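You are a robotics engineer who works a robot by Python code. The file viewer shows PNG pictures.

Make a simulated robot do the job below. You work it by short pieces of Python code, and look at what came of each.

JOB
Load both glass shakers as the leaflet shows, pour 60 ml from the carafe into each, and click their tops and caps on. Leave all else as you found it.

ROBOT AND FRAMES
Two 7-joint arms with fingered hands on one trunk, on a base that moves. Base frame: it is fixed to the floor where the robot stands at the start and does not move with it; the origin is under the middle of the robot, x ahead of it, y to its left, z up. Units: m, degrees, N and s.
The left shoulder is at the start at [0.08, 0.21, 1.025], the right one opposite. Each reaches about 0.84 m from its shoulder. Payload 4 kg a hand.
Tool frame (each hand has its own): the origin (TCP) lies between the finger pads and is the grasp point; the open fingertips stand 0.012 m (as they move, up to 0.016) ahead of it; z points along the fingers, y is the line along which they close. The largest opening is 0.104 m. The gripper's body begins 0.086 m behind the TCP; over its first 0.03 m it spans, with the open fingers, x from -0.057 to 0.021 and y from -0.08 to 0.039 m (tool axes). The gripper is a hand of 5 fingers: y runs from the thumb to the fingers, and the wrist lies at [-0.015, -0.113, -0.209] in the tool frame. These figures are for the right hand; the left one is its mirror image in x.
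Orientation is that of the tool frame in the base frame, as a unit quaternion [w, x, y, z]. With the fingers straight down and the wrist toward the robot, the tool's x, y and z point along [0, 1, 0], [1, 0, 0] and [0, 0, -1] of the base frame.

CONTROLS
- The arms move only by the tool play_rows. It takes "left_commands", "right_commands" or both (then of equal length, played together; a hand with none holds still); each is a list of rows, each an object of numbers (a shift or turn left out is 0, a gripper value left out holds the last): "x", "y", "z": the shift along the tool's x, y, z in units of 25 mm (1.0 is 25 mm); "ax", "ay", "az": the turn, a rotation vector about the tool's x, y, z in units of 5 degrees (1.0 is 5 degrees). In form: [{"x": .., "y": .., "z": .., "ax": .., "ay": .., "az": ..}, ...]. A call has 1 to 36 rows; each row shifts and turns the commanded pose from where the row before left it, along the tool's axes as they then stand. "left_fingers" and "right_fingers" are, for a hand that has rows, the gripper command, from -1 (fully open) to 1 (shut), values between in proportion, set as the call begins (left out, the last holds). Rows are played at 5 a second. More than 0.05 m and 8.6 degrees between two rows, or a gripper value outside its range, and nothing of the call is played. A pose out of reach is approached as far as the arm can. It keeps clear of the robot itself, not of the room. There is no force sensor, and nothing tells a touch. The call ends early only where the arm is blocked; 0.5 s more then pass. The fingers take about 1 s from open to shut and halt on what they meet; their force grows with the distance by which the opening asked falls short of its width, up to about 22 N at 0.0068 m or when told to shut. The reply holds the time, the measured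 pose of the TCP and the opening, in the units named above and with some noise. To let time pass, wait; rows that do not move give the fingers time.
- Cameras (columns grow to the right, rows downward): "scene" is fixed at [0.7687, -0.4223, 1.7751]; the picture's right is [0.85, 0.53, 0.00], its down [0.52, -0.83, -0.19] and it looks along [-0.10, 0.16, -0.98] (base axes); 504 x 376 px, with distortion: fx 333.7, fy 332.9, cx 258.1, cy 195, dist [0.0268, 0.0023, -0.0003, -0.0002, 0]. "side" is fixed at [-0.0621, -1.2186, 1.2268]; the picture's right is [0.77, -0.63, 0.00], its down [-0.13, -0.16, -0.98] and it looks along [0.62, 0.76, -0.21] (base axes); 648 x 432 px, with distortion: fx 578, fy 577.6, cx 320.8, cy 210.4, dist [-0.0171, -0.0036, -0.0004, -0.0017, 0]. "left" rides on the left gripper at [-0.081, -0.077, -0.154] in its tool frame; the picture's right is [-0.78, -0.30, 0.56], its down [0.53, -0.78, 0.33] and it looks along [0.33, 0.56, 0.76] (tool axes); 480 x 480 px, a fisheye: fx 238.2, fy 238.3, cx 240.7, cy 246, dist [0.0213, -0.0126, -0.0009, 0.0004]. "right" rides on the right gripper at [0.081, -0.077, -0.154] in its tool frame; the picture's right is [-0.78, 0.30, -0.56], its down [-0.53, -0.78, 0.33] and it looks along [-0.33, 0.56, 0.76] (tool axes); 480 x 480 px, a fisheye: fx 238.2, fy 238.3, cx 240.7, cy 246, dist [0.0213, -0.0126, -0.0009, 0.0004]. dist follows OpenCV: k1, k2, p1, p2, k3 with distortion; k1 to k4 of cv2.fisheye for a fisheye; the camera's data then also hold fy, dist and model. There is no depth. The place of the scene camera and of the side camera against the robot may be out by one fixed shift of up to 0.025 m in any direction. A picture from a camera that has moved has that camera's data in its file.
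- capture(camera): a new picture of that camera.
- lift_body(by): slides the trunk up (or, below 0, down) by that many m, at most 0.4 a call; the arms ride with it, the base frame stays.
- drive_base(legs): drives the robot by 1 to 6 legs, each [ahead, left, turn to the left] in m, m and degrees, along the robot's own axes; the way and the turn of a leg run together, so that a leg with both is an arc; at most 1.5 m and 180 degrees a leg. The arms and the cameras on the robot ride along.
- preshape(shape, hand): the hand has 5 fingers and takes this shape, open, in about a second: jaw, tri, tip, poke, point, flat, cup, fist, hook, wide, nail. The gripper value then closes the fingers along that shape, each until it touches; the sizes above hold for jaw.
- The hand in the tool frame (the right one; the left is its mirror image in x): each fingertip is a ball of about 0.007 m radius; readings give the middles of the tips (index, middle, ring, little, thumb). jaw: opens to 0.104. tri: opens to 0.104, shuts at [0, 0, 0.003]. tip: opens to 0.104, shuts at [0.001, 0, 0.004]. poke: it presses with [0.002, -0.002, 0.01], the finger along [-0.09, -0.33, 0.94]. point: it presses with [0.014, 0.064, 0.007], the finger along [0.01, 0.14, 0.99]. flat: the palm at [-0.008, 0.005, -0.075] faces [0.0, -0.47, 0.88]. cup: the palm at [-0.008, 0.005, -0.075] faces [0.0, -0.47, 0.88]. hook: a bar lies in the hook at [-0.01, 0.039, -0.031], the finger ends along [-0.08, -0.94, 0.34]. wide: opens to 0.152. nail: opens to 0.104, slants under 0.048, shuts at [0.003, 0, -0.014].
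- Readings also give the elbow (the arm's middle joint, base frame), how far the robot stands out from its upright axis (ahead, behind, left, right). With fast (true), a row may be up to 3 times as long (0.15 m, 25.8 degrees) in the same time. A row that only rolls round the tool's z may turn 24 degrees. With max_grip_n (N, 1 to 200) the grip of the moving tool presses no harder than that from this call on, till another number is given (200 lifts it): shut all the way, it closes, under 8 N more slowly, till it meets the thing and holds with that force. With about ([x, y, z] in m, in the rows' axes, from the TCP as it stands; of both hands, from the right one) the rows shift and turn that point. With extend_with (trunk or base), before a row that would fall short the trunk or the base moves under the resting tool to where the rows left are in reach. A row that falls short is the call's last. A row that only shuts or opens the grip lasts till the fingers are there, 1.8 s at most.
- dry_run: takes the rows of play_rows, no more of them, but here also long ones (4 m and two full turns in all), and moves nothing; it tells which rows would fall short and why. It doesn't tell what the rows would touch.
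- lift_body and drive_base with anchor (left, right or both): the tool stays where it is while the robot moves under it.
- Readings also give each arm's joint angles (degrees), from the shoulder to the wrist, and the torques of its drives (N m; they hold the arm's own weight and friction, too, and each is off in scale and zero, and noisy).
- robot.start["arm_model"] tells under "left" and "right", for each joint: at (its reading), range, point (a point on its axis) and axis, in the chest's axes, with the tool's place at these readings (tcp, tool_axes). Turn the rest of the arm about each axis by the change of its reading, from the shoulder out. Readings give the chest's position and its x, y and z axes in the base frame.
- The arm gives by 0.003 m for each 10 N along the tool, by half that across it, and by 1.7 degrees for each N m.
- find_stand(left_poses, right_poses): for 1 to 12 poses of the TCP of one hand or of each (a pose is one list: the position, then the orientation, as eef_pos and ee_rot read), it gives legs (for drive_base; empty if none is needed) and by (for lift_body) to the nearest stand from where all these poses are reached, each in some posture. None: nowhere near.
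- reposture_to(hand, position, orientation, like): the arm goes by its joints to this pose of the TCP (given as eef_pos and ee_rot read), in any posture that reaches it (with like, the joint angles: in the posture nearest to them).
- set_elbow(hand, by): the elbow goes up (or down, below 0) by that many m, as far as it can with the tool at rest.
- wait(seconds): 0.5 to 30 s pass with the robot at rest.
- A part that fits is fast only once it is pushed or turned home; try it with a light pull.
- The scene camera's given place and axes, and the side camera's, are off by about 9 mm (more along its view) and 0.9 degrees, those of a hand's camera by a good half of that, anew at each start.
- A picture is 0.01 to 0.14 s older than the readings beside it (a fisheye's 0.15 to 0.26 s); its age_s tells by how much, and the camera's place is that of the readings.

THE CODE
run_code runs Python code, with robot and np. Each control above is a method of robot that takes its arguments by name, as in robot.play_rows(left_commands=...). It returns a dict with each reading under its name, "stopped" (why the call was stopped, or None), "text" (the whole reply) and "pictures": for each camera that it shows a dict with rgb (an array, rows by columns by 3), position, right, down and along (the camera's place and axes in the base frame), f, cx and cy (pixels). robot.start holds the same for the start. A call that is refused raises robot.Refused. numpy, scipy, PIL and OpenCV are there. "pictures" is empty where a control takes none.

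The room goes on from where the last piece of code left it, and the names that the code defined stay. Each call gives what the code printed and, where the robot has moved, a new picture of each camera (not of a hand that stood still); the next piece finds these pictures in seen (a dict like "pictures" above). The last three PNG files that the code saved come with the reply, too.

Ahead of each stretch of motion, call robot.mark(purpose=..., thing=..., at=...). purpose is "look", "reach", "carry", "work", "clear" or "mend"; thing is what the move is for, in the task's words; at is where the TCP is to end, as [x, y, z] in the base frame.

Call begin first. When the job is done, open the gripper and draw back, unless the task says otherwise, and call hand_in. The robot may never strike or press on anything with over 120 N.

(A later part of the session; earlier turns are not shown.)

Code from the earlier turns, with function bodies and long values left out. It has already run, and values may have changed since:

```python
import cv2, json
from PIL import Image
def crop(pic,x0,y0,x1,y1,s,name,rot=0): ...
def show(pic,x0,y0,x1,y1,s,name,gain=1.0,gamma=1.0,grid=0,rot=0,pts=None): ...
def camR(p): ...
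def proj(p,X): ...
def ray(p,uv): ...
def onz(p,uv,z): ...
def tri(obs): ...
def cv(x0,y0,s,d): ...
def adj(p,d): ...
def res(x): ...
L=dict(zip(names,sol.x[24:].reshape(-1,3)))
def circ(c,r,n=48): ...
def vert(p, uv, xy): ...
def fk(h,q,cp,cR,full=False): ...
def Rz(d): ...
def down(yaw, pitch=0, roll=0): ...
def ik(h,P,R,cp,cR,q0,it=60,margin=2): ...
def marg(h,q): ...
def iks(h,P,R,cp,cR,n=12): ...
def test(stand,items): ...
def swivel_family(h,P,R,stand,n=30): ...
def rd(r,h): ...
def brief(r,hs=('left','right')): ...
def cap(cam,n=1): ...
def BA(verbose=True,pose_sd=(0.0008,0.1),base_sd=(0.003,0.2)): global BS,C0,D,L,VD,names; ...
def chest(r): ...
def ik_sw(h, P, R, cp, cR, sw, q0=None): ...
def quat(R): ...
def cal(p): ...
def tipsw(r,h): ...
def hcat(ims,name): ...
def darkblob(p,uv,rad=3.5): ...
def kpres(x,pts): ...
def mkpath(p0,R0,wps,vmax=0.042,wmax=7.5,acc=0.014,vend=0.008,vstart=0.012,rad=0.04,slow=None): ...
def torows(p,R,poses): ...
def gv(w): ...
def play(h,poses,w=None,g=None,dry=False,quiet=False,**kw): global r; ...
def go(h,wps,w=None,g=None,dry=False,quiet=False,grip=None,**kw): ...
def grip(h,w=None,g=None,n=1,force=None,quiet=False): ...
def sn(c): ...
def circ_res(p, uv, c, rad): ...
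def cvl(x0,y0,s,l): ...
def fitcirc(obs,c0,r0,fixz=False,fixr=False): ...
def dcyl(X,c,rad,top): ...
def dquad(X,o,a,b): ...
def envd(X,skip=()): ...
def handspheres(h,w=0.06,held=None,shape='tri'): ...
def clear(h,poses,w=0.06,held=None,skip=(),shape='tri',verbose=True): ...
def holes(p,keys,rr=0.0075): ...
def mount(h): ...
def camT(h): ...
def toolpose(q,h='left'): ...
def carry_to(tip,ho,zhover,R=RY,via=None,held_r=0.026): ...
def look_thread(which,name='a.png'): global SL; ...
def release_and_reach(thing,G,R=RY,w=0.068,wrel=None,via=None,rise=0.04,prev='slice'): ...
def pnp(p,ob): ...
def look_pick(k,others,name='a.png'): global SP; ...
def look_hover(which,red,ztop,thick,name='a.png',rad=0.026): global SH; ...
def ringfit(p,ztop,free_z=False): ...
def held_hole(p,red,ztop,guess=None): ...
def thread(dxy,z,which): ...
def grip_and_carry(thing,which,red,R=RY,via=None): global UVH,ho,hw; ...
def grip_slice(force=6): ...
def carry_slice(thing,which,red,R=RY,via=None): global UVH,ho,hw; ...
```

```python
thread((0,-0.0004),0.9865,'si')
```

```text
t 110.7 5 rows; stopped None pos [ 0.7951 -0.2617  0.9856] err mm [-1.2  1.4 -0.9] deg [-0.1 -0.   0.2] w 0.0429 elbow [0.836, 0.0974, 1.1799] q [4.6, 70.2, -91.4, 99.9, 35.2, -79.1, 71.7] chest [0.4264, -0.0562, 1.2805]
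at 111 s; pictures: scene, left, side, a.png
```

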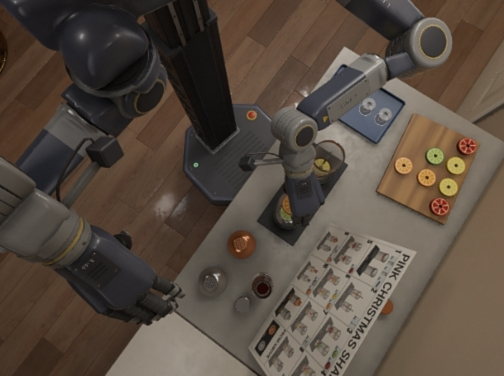

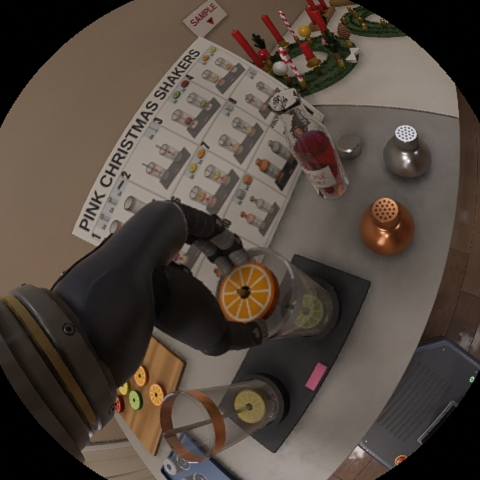

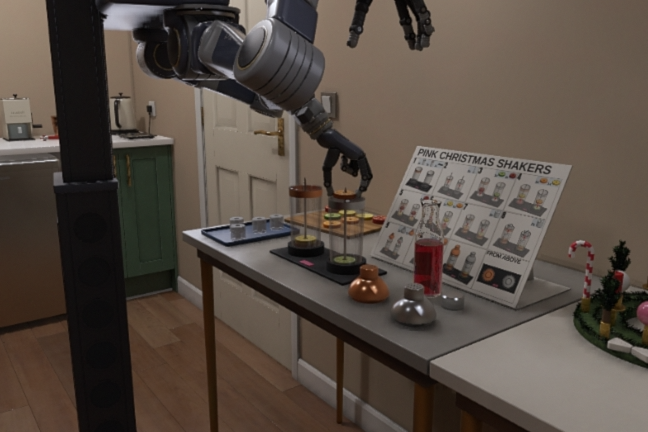

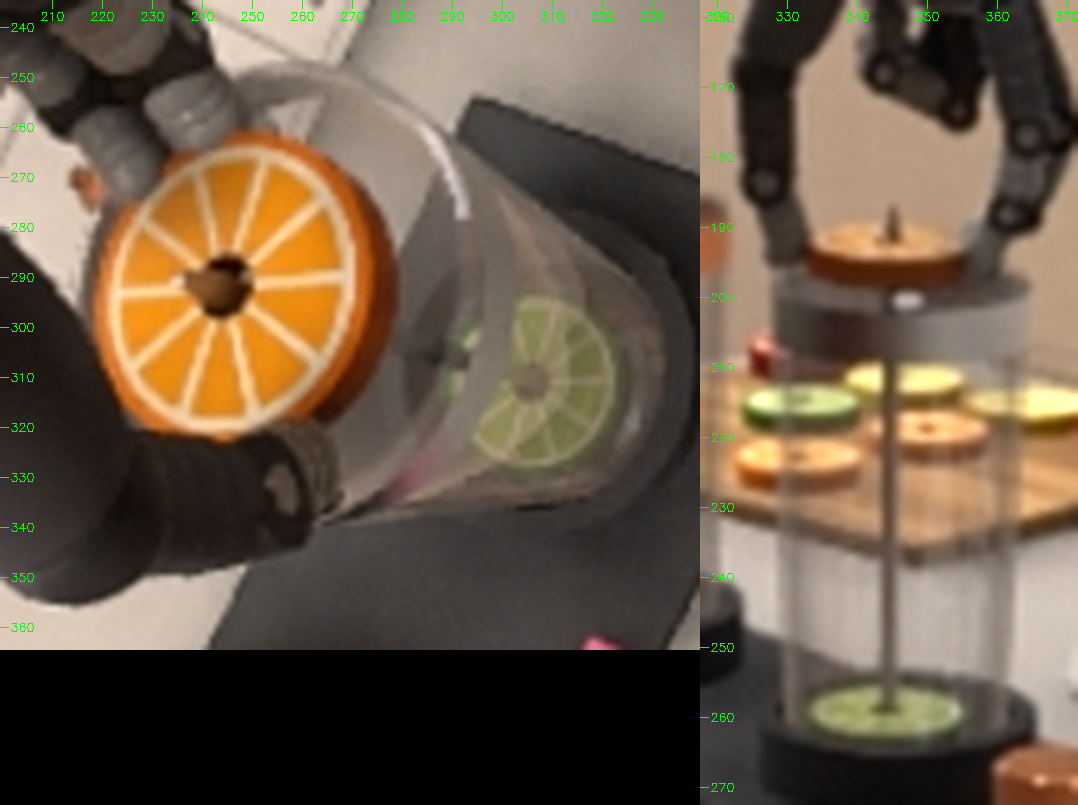

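```python
R0_=down(0)
release_and_reach('red slice',np.r_[L['R3'][:2],0.8252],R=R0_,prev='orange slice',via=[(np.array([0.97,-0.08,0.985]),down(-28))])
o=look_pick('R3',['O1','G2'])
```

```text
clearance [('si', (0.014, 0, 8)), ('sirod', (0.026, 0, 8)), ('wall', (0.028, 14, 2)), ('cu', (0.046, 5, 8))]
17 rows: every row is in reach
t 116.0 17 rows; stopped None pos [ 1.1538 -0.0138  0.826 ] err mm [-1.2 -1.2  0.8] deg [ 0.3 -0.2 -0.3] w 0.0684 elbow [0.8109, 0.1766, 1.1348] q [20.5, 61.3, -86.4, 37.1, 38.6, -41.4, 51.8] chest [0.4273, -0.0556, 1.2796]
Traceback (most recent call last):
  File "code56", line 4, in <module>
    o=look_pick('R3',['O1','G2'])
  File "code43", line 20, in look_pick
    ob=holes(SP['left'],[k]+others);q,s=pnp(SP['left'],ob);tp,tR=toolpose(q)
  File "code38", line 8, in holes
    else: ob[k]=darkblob(p,u,rad)
                ~~~~~~~~^^^^^^^^^
  File "code20", line 8, in darkblob
    lo=s[m].min();hi=np.percentile(s[m],75);w=np.clip((lo+hi)/2+0.15*(hi-lo)-s,0,None)*m
       ~^^^
IndexError: boolean index did not match indexed array along axis 0; size of axis is 19 but size of corresponding boolean axis is 21
at 116 s; pictures: scene, left, side
```

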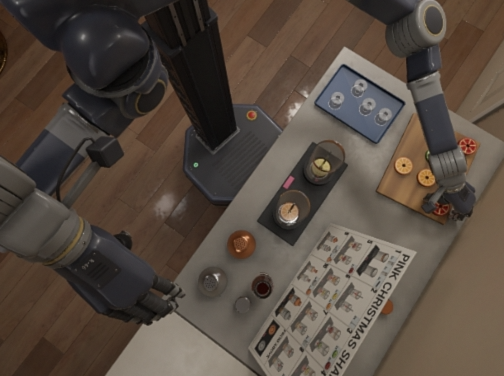

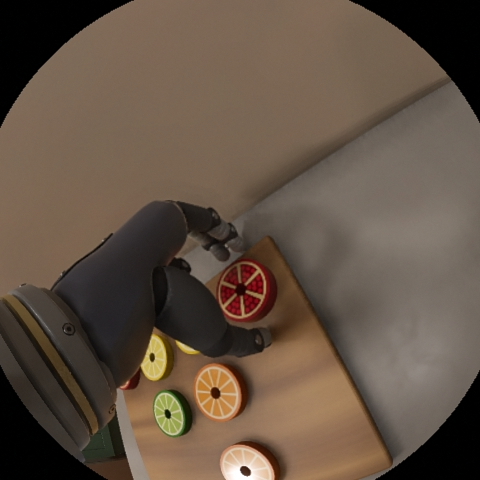

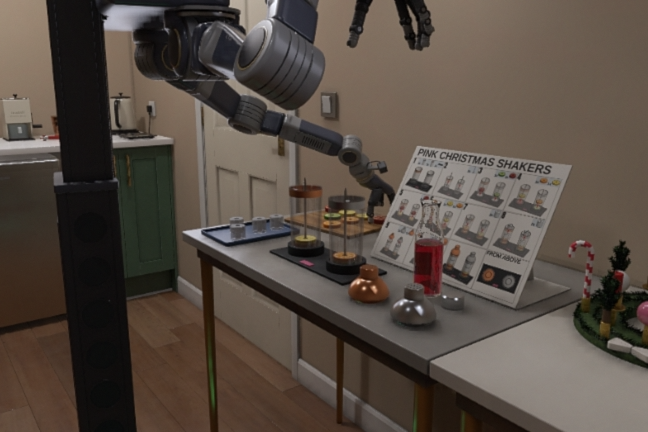

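```python
o=look_pick('R3',['O2','G2'],'b.png')
assert np.abs(o[:2]).max()<0.0035
grip_slice()
carry_slice('red slice','cu',True)
```

```text
true tool [ 1.1561 -0.0147  0.8256] slice top in tool [ 0.0022 -0.0011 -0.0002] res [ 0.1 -0.  -0.1 -0.1 -0.   0.1]
t 117.5 1 rows; stopped None pos [ 1.1537 -0.0139  0.8261] err mm [-1.3 -1.3  0.9] deg [ 0.3 -0.2 -0.3] w 0.0445 elbow [0.8109, 0.1766, 1.1348] q [20.6, 61.3, -86.4, 37.1, 38.5, -41.4, 51.8] chest [0.4273, -0.0556, 1.2796]
[[-0.0085, 0.0288, 0.003], [0.0091, 0.0279, 0.004], [0.0254, -0.0066, -0.0584], [0.0364, -0.008, -0.0635], [-0.0005, -0.0318, 0.0028]]
ring r 0.0223 score 36
hole in tool [ 0.002  -0.0016 -0.0012]
clearance [('curod', (0.011, 12, 33)), ('cu', (0.035, 13, 26)), ('wall', (0.036, 0, 2)), ('si', (0.096, 13, 0))]
14 rows: every row is in reach
t 120.7 14 rows; stopped None pos [ 0.8009 -0.1008  1.0176] err mm [-2.2  0.5 -0.4] deg [-0.2 -0.2  0. ] w 0.0425 elbow [0.7997, 0.2721, 1.1804] q [41.0, 70.4, -95.4, 128.1, 38.7, -79.2, 61.2] chest [0.4266, -0.0563, 1.2778]
ring r 0.0223 score 33
hole px [239.8 289.1] tool [ 0.002  -0.0012 -0.0012] hole-tip mm [-1.8  0.9 21. ]
at 121 s; pictures: scene, left, side, b.png, a.png
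```

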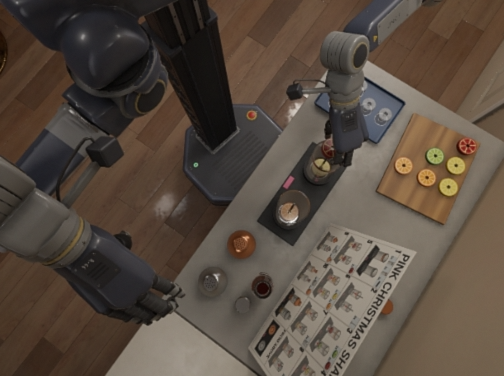

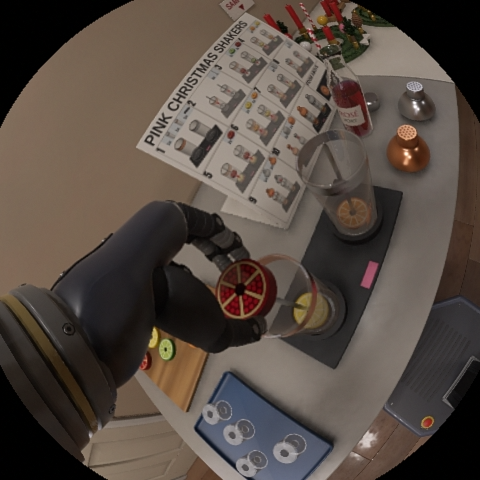

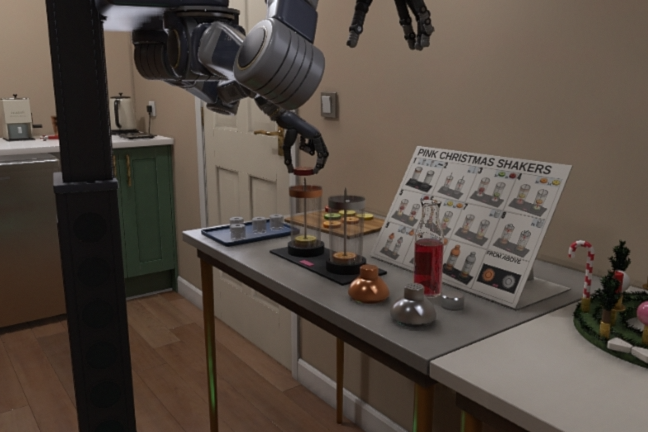

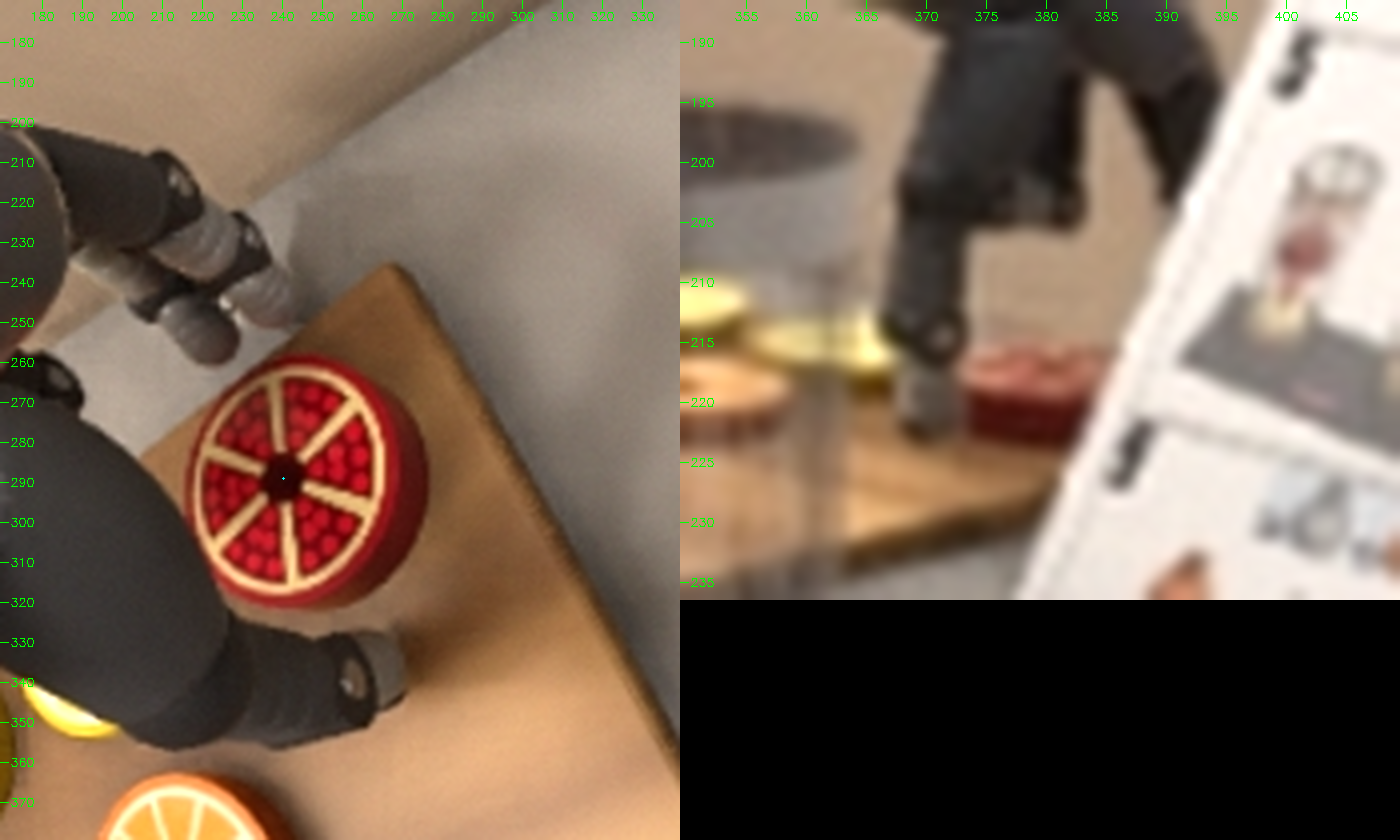

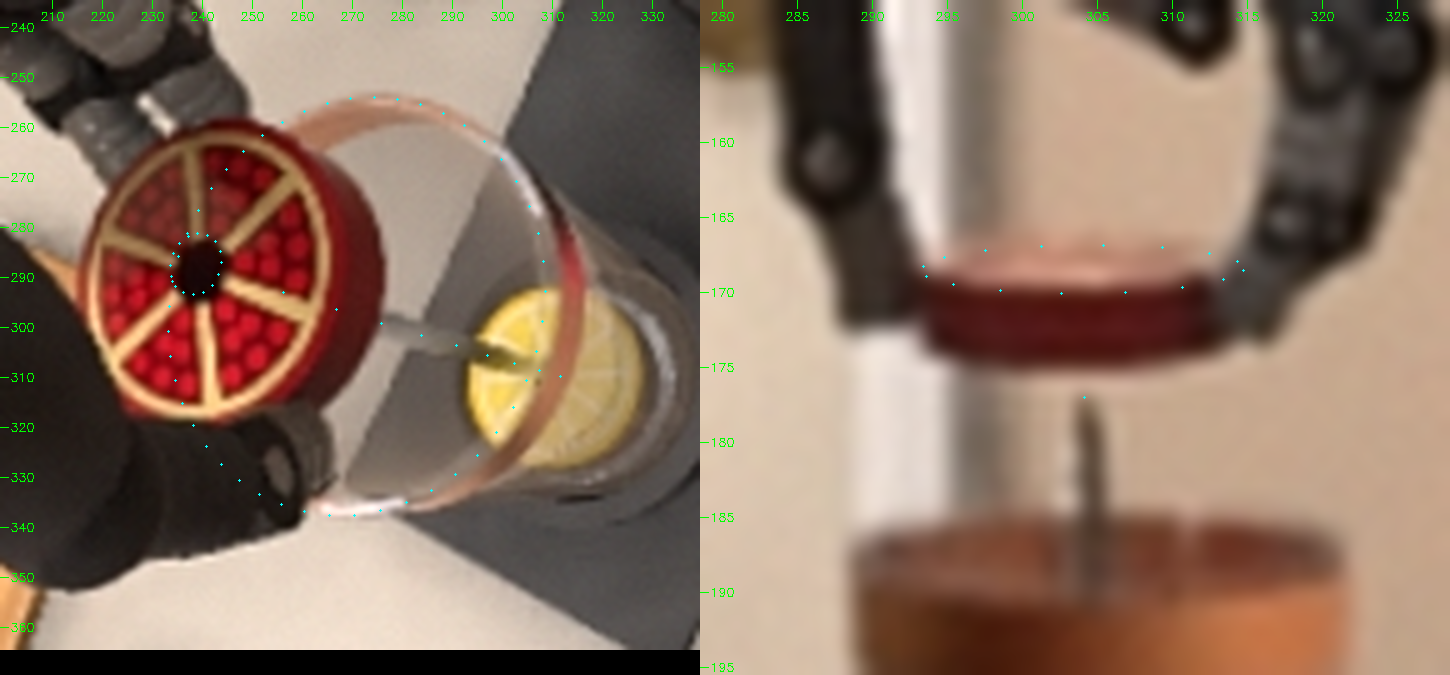

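```python
thread((0.0005,-0.0012),0.987,'cu')
```

```text
t 122.0 5 rows; stopped None pos [ 0.8029 -0.1042  0.9864] err mm [-0.7 -1.7 -0.6] deg [0.1 0.  0. ] w 0.0425 elbow [0.7903, 0.274, 1.163] q [42.5, 66.7, -101.4, 125.6, 32.6, -75.3, 60.8] chest [0.4266, -0.0562, 1.2778]
at 122 s; pictures: scene, left, side, a.png
```

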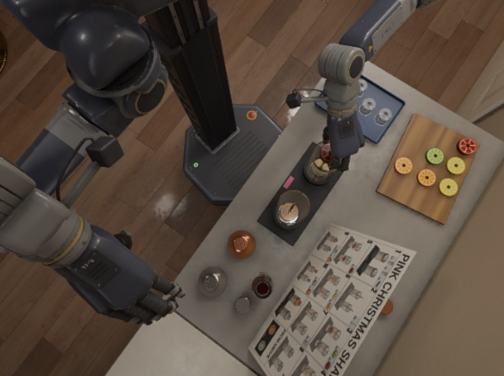

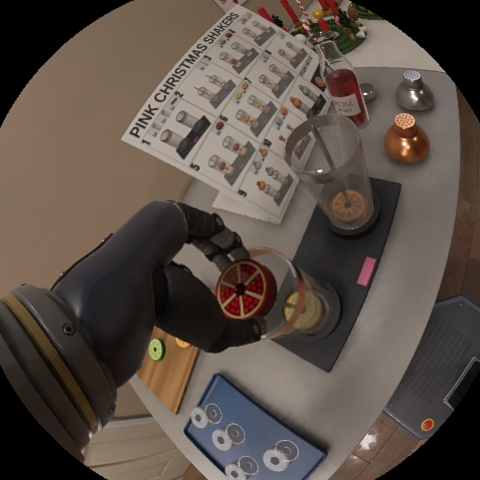

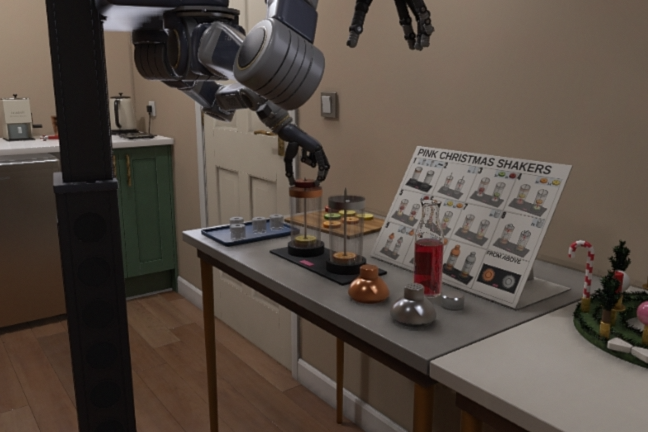

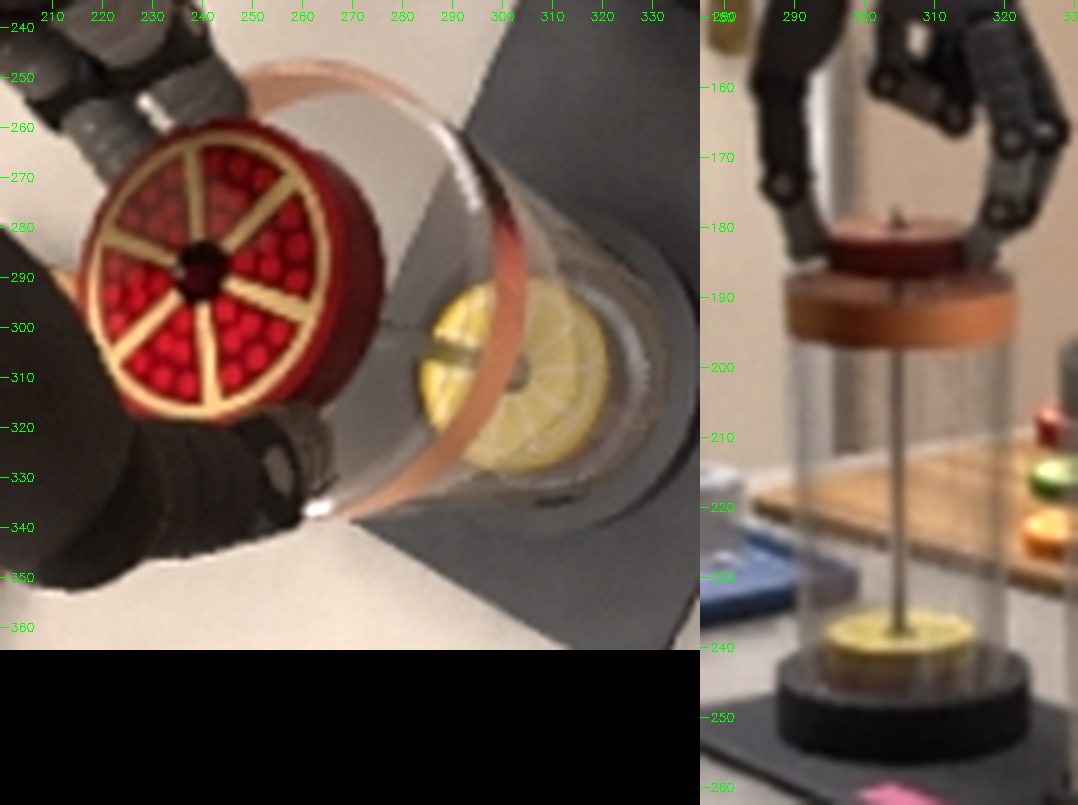

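```python
release_and_reach('red slice',np.r_[L['R2'][:2],0.8252],R=R0_,prev='red slice')
o=look_pick('R2',[])
```

```text
clearance [('cu', (0.014, 0, 8)), ('curod', (0.028, 0, 8)), ('wall', (0.054, 16, 2)), ('si', (0.083, 0, 0))]
17 rows: every row is in reach
t 127.9 17 rows; stopped None pos [1.1395 0.1933 0.8245] err mm [-0.9 -0.2 -0.7] deg [ 0.2  0.2 -0.3] w 0.0708 elbow [0.7568, 0.3009, 1.1363] q [50.2, 60.9, -91.5, 46.1, 53.5, -34.2, 24.5] chest [0.4268, -0.056, 1.2792]
true tool [1.1412 0.1929 0.8252] slice top in tool [ 0.0005 -0.0009 -0.0001] res [-0. -0.]
at 128 s; pictures: scene, left, side, a.png
```

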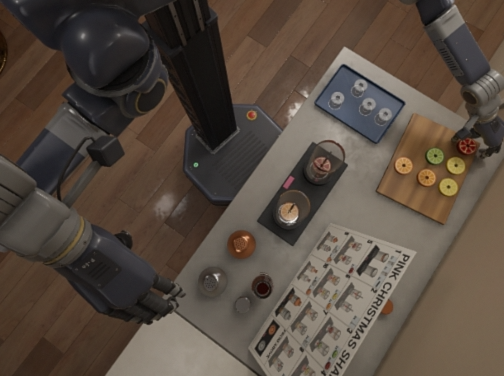

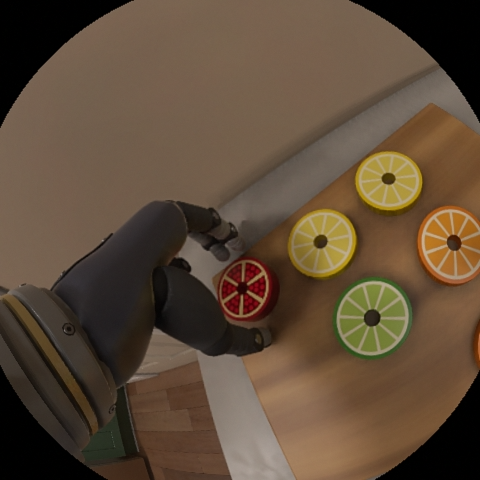

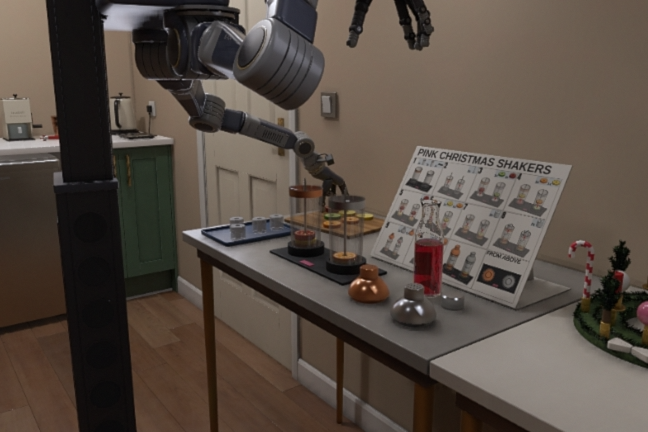

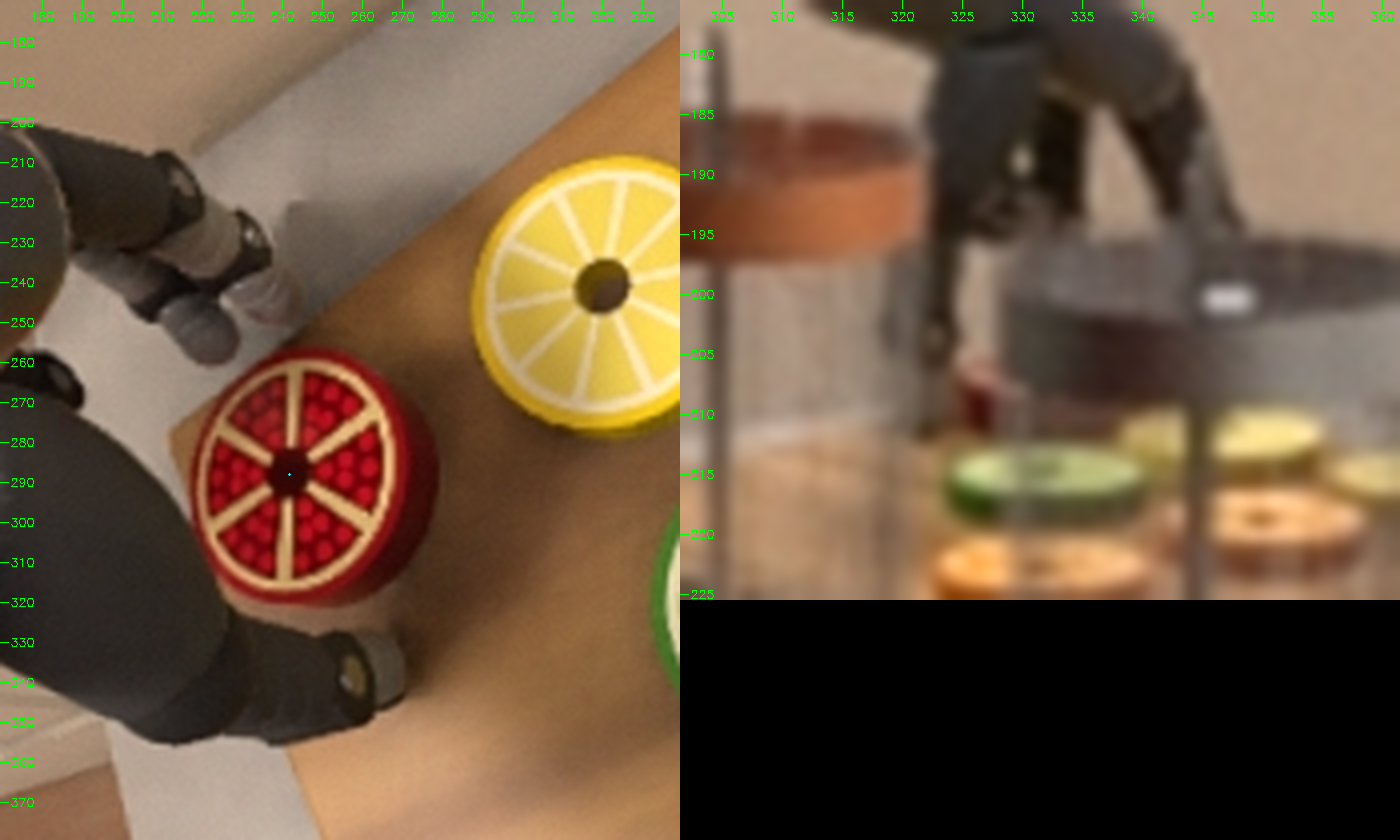

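```python
grip_slice()
carry_slice('red slice','si',True,via=[(np.array([0.93,-0.09,1.01]),down(-32))])
```

```text
t 129.8 1 rows; stopped None pos [1.1394 0.1933 0.8245] err mm [-1.  -0.2 -0.7] deg [ 0.2  0.2 -0.3] w 0.0463 elbow [0.7575, 0.3014, 1.1333] q [50.3, 60.9, -91.5, 46.1, 53.5, -34.2, 24.6] chest [0.4268, -0.056, 1.2792]
[[-0.0088, 0.0298, 0.0046], [0.0092, 0.0307, 0.0038], [0.0257, -0.0075, -0.0596], [0.035, -0.0077, -0.0655], [0.0001, -0.0309, 0.0027]]
ring r 0.0224 score 36
hole in tool [ 0.0011  0.0001 -0.0012]
clearance [('sirod', (0.011, 17, 26)), ('si', (0.035, 18, 26)), ('cu', (0.043, 12, 8)), ('curod', (0.053, 13, 8))]
19 rows: every row is in reach
t 134.6 19 rows; stopped None pos [ 0.7915 -0.2592  1.0177] err mm [-1.6  1.1 -0.3] deg [ 0.1  0.  -0.1] w 0.0457 elbow [0.8432, 0.0975, 1.1913] q [4.5, 73.5, -87.7, 102.4, 39.4, -82.8, 70.7] chest [0.4265, -0.0578, 1.2783]
ring r 0.0226 score 36
hole px [240.  287.9] tool [ 0.0015 -0.0004 -0.0012] hole-tip mm [ 0.1  1.  23.5]
at 135 s; pictures: scene, left, side, a.png
```

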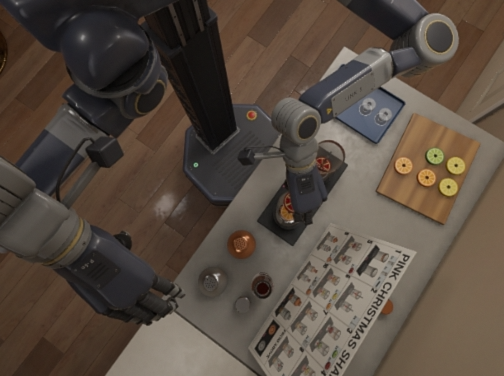

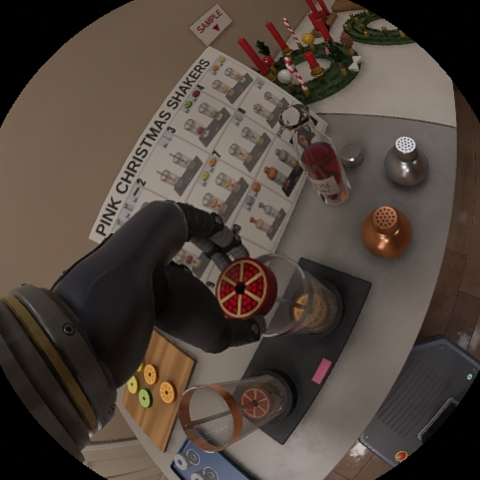

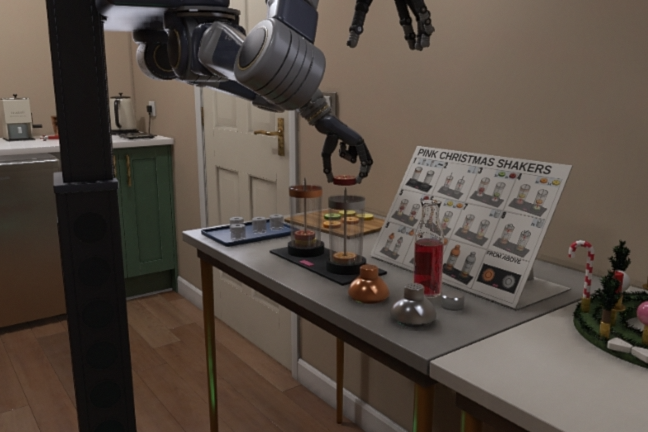

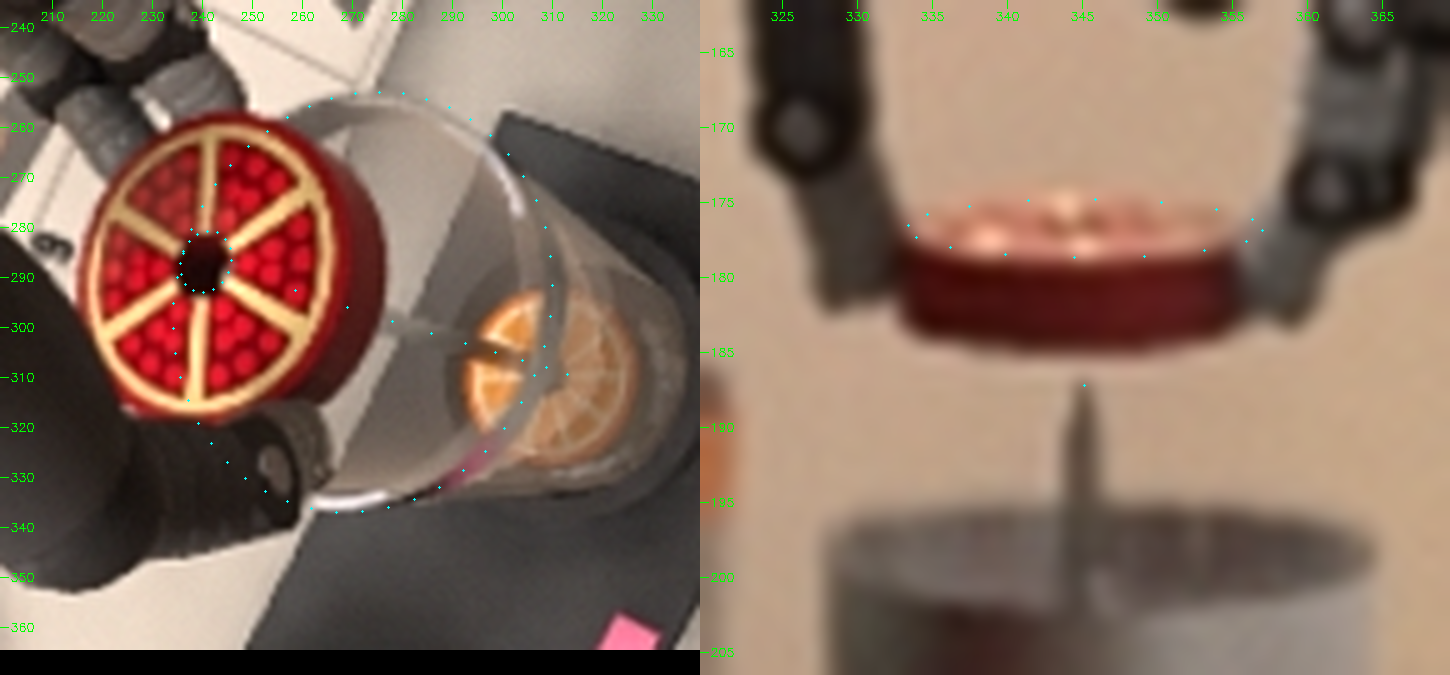

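```python
thread((0.0003,-0.0007),0.9868,'si')
```

```text
t 136.0 5 rows; stopped None pos [ 0.7931 -0.2601  0.9862] err mm [-0.3  0.9 -0.6] deg [ 0.1  0.  -0.1] w 0.0457 elbow [0.8371, 0.1032, 1.1768] q [5.0, 69.9, -91.1, 100.7, 35.1, -79.6, 71.2] chest [0.4265, -0.0577, 1.2783]
at 136 s; pictures: scene, left, side, a.png
```

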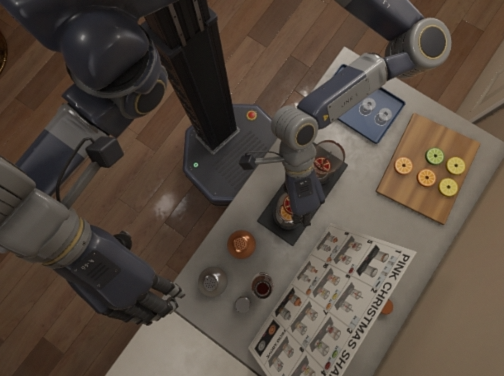

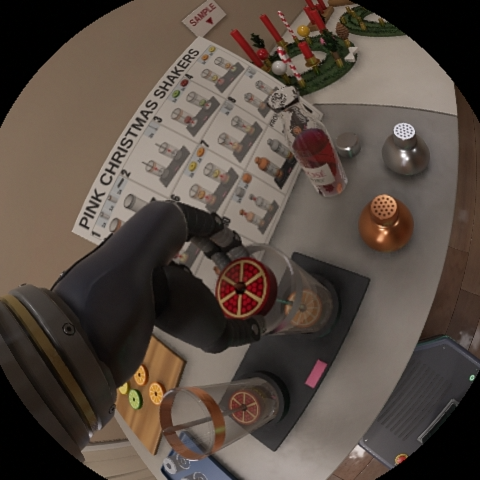

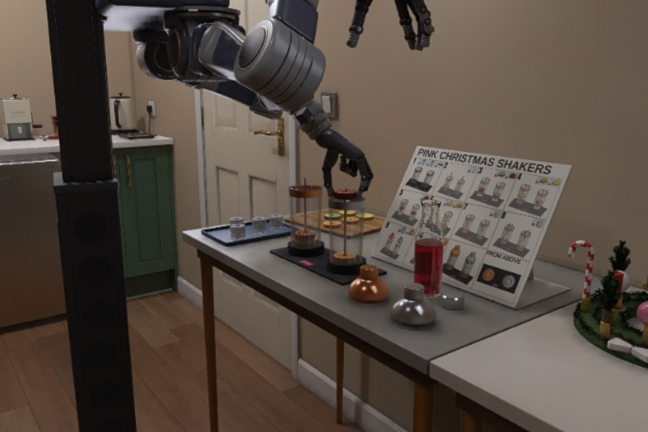

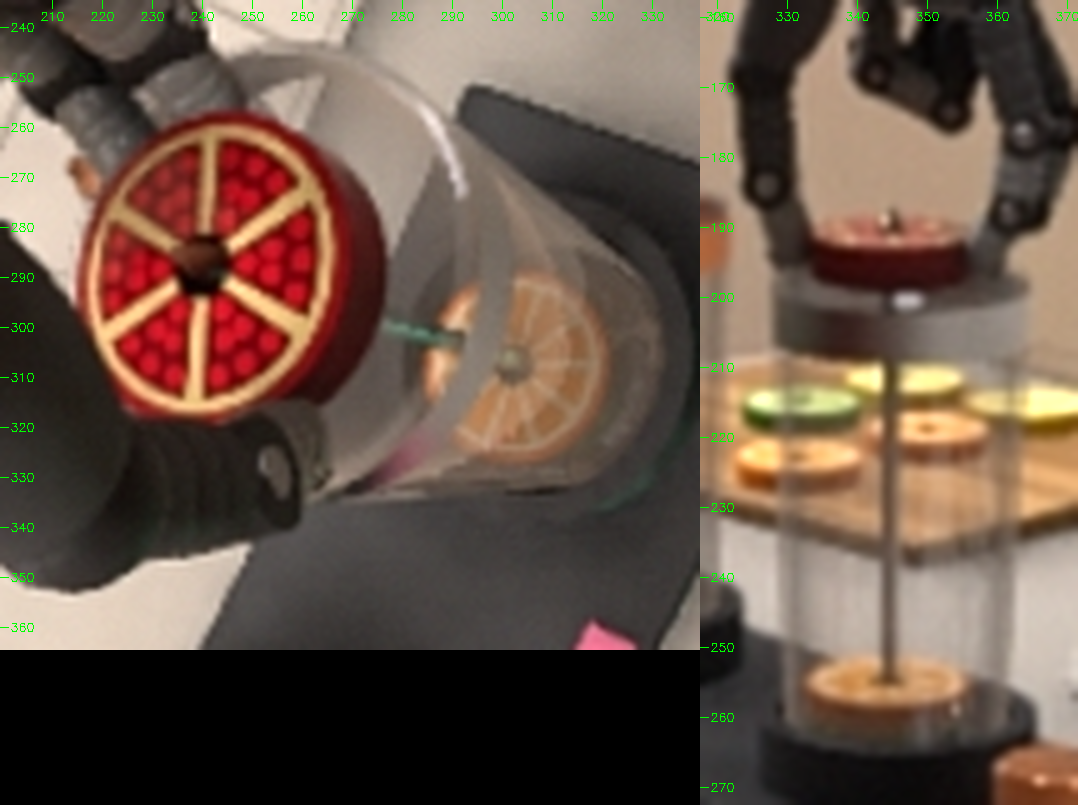

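```python
release_and_reach('orange slice',np.r_[L['O1'][:2],0.8248],prev='red slice',via=[(np.array([0.905,-0.09,0.995]),None)])
o=look_pick('O1',[],'b.png')
def rect(q,W=1500):
    o_=L['Ltl'];a=L['Ltr']-L['Ltl'];b=L['Lbl']-L['Ltl'];H=int(W*np.linalg.norm(b)/np.linalg.norm(a))
    u,v=np.meshgrid(np.linspace(0,1,W),np.linspace(0,1,H));X=o_+u.reshape(-1,1)*a+v.reshape(-1,1)*b
    m=proj(q,X).reshape(H,W,2).astype(np.float32);return cv2.remap(q['f32'].astype(np.float32),m[...,0],m[...,1],cv2.INTER_LANCZOS4)
im=rect(VD[6]);Image.fromarray(np.clip(im*1.7,0,255).astype(np.uint8)).save('a.png')
```

```text
clearance [('si', (0.014, 0, 0)), ('cu', (0.025, 6, 8)), ('sirod', (0.03, 0, 8)), ('curod', (0.033, 5, 8))]
16 rows: every row is in reach
t 141.8 16 rows; stopped None pos [1.0115 0.0431 0.8254] err mm [0.5 0.1 0.6] deg [ 0.1  0.  -0.1] w 0.0686 elbow [0.7314, 0.3291, 1.1407] q [58.5, 61.4, -107.6, 75.5, 64.6, -30.8, 0.0] chest [0.4272, -0.054, 1.2791]
true tool [1.0117 0.0434 0.8243] slice top in tool [-0.0008 -0.0003  0.0025] res [-0.  0.]
at 142 s; pictures: scene, left, side, b.png, a.png
```

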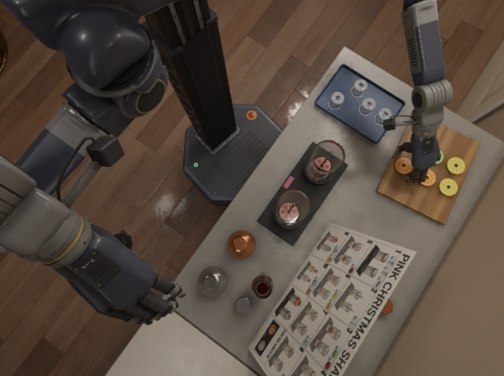

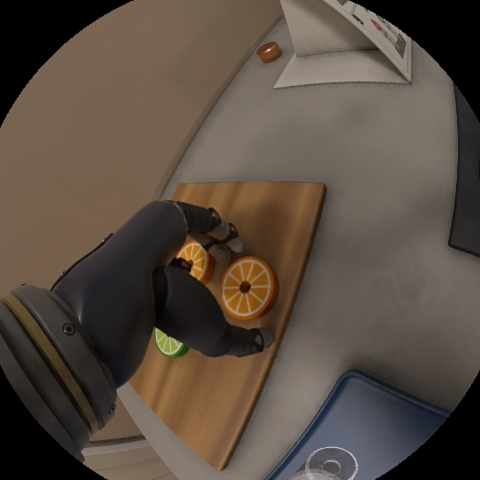

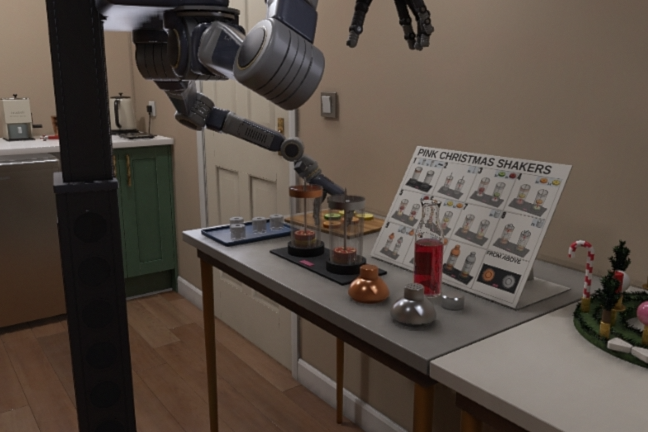

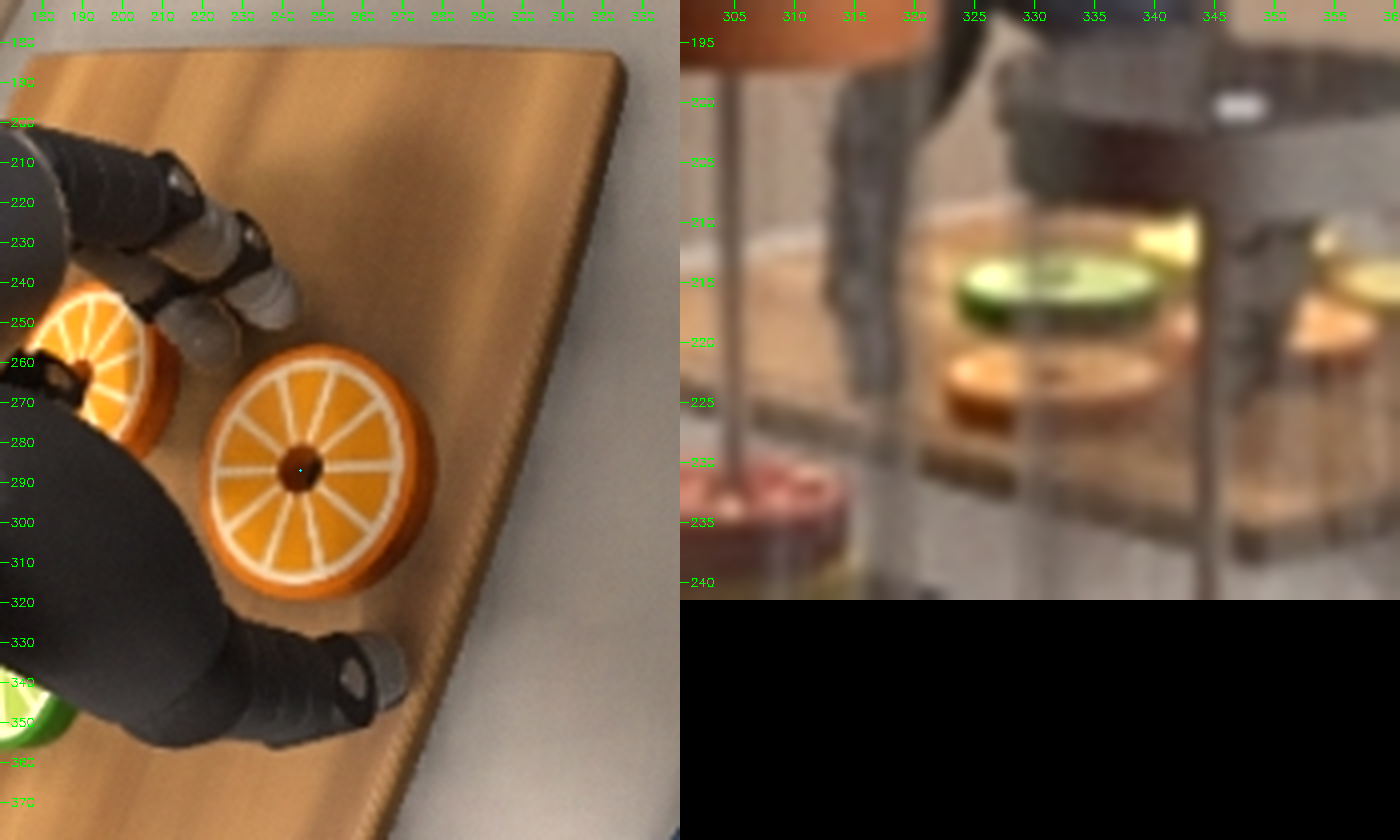

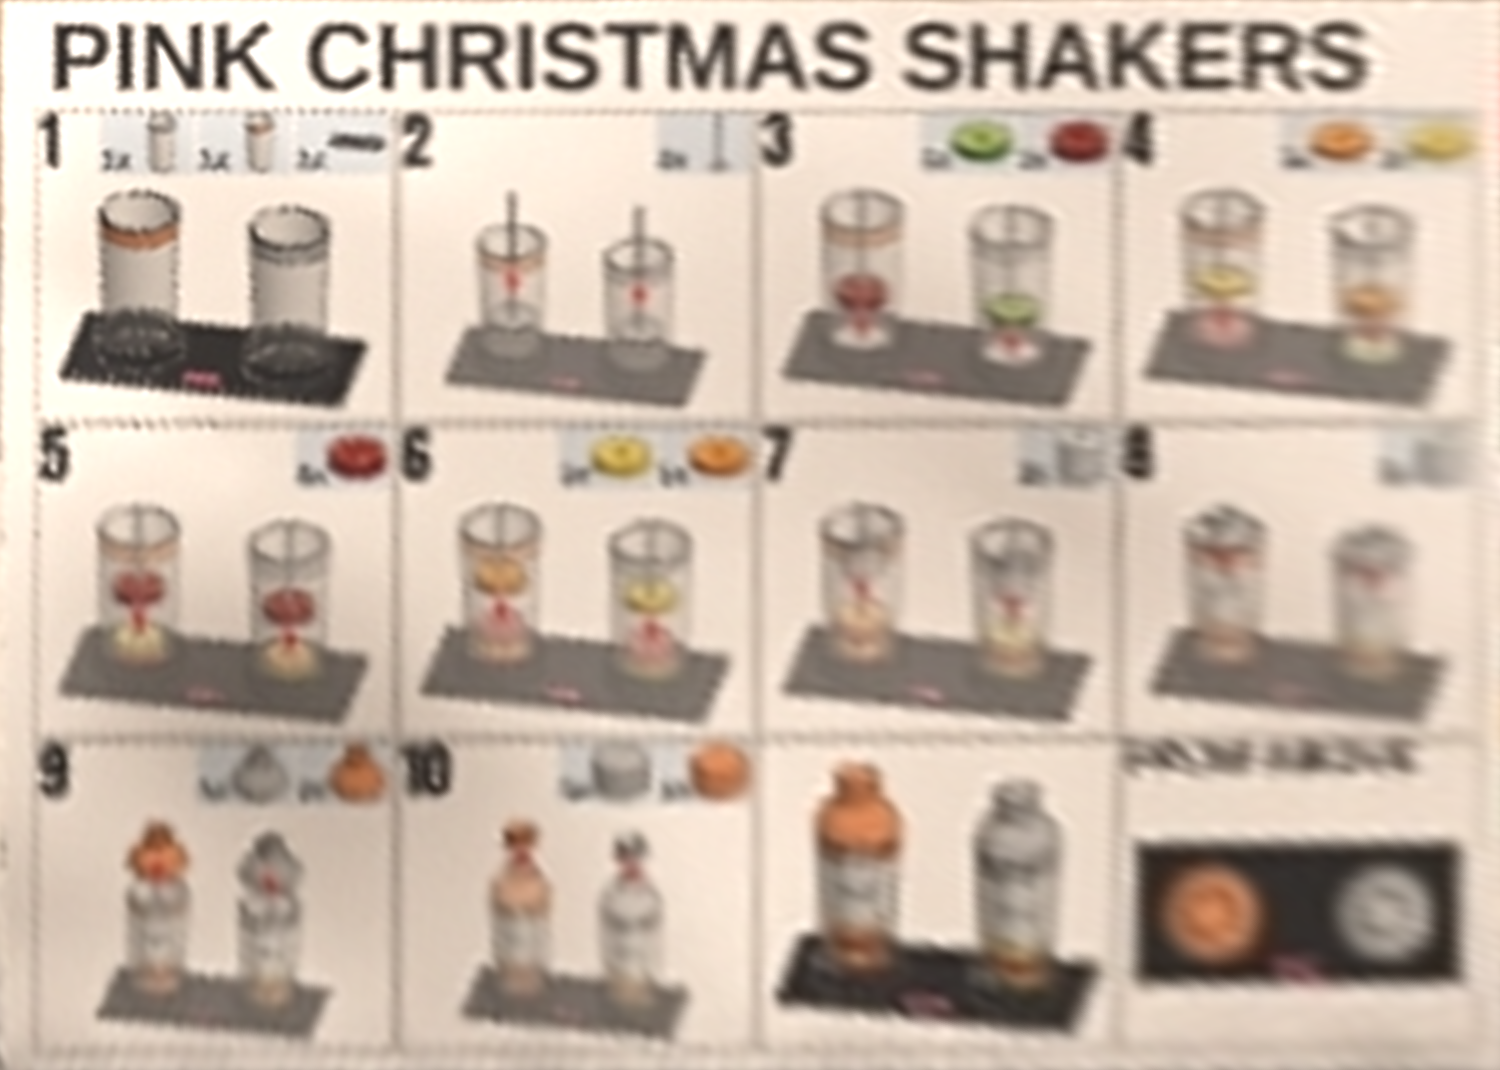

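```python
grip_slice()
carry_slice('orange slice','cu',False)
```

```text
t 143.3 1 rows; stopped None pos [1.0114 0.043  0.8253] err mm [ 0.4 -0.   0.5] deg [ 0.1  0.  -0.1] w 0.0454 elbow [0.7314, 0.3291, 1.1407] q [58.5, 61.4, -107.6, 75.5, 64.6, -30.8, 0.0] chest [0.4272, -0.054, 1.2791]
[[-0.0095, 0.0292, 0.0037], [0.0083, 0.0279, 0.0038], [0.0253, -0.0075, -0.0571], [0.0362, -0.008, -0.0649], [-0.001, -0.0322, 0.0025]]
ring r 0.0222 score 37
hole in tool [-0.0002 -0.003   0.0022]
clearance [('curod', (0.011, 10, 33)), ('cu', (0.035, 11, 26)), ('si', (0.097, 11, 0)), ('sirod', (0.124, 11, 1))]
12 rows: every row is in reach
t 146.3 12 rows; stopped None pos [ 0.806  -0.103   1.0175] err mm [ 0.3 -2.4 -0.5] deg [ 0.1  0.  -0.1] w 0.0441 elbow [0.802, 0.2756, 1.1887] q [40.8, 72.2, -95.9, 127.0, 40.0, -77.4, 61.5] chest [0.4262, -0.0559, 1.2799]
ring r 0.0222 score 33
hole px [244.3 289.1] tool [-0.0001 -0.0017  0.0022] hole-tip mm [ 1.  -2.2 18.6]
at 146 s; pictures: scene, left, side, a.png
```

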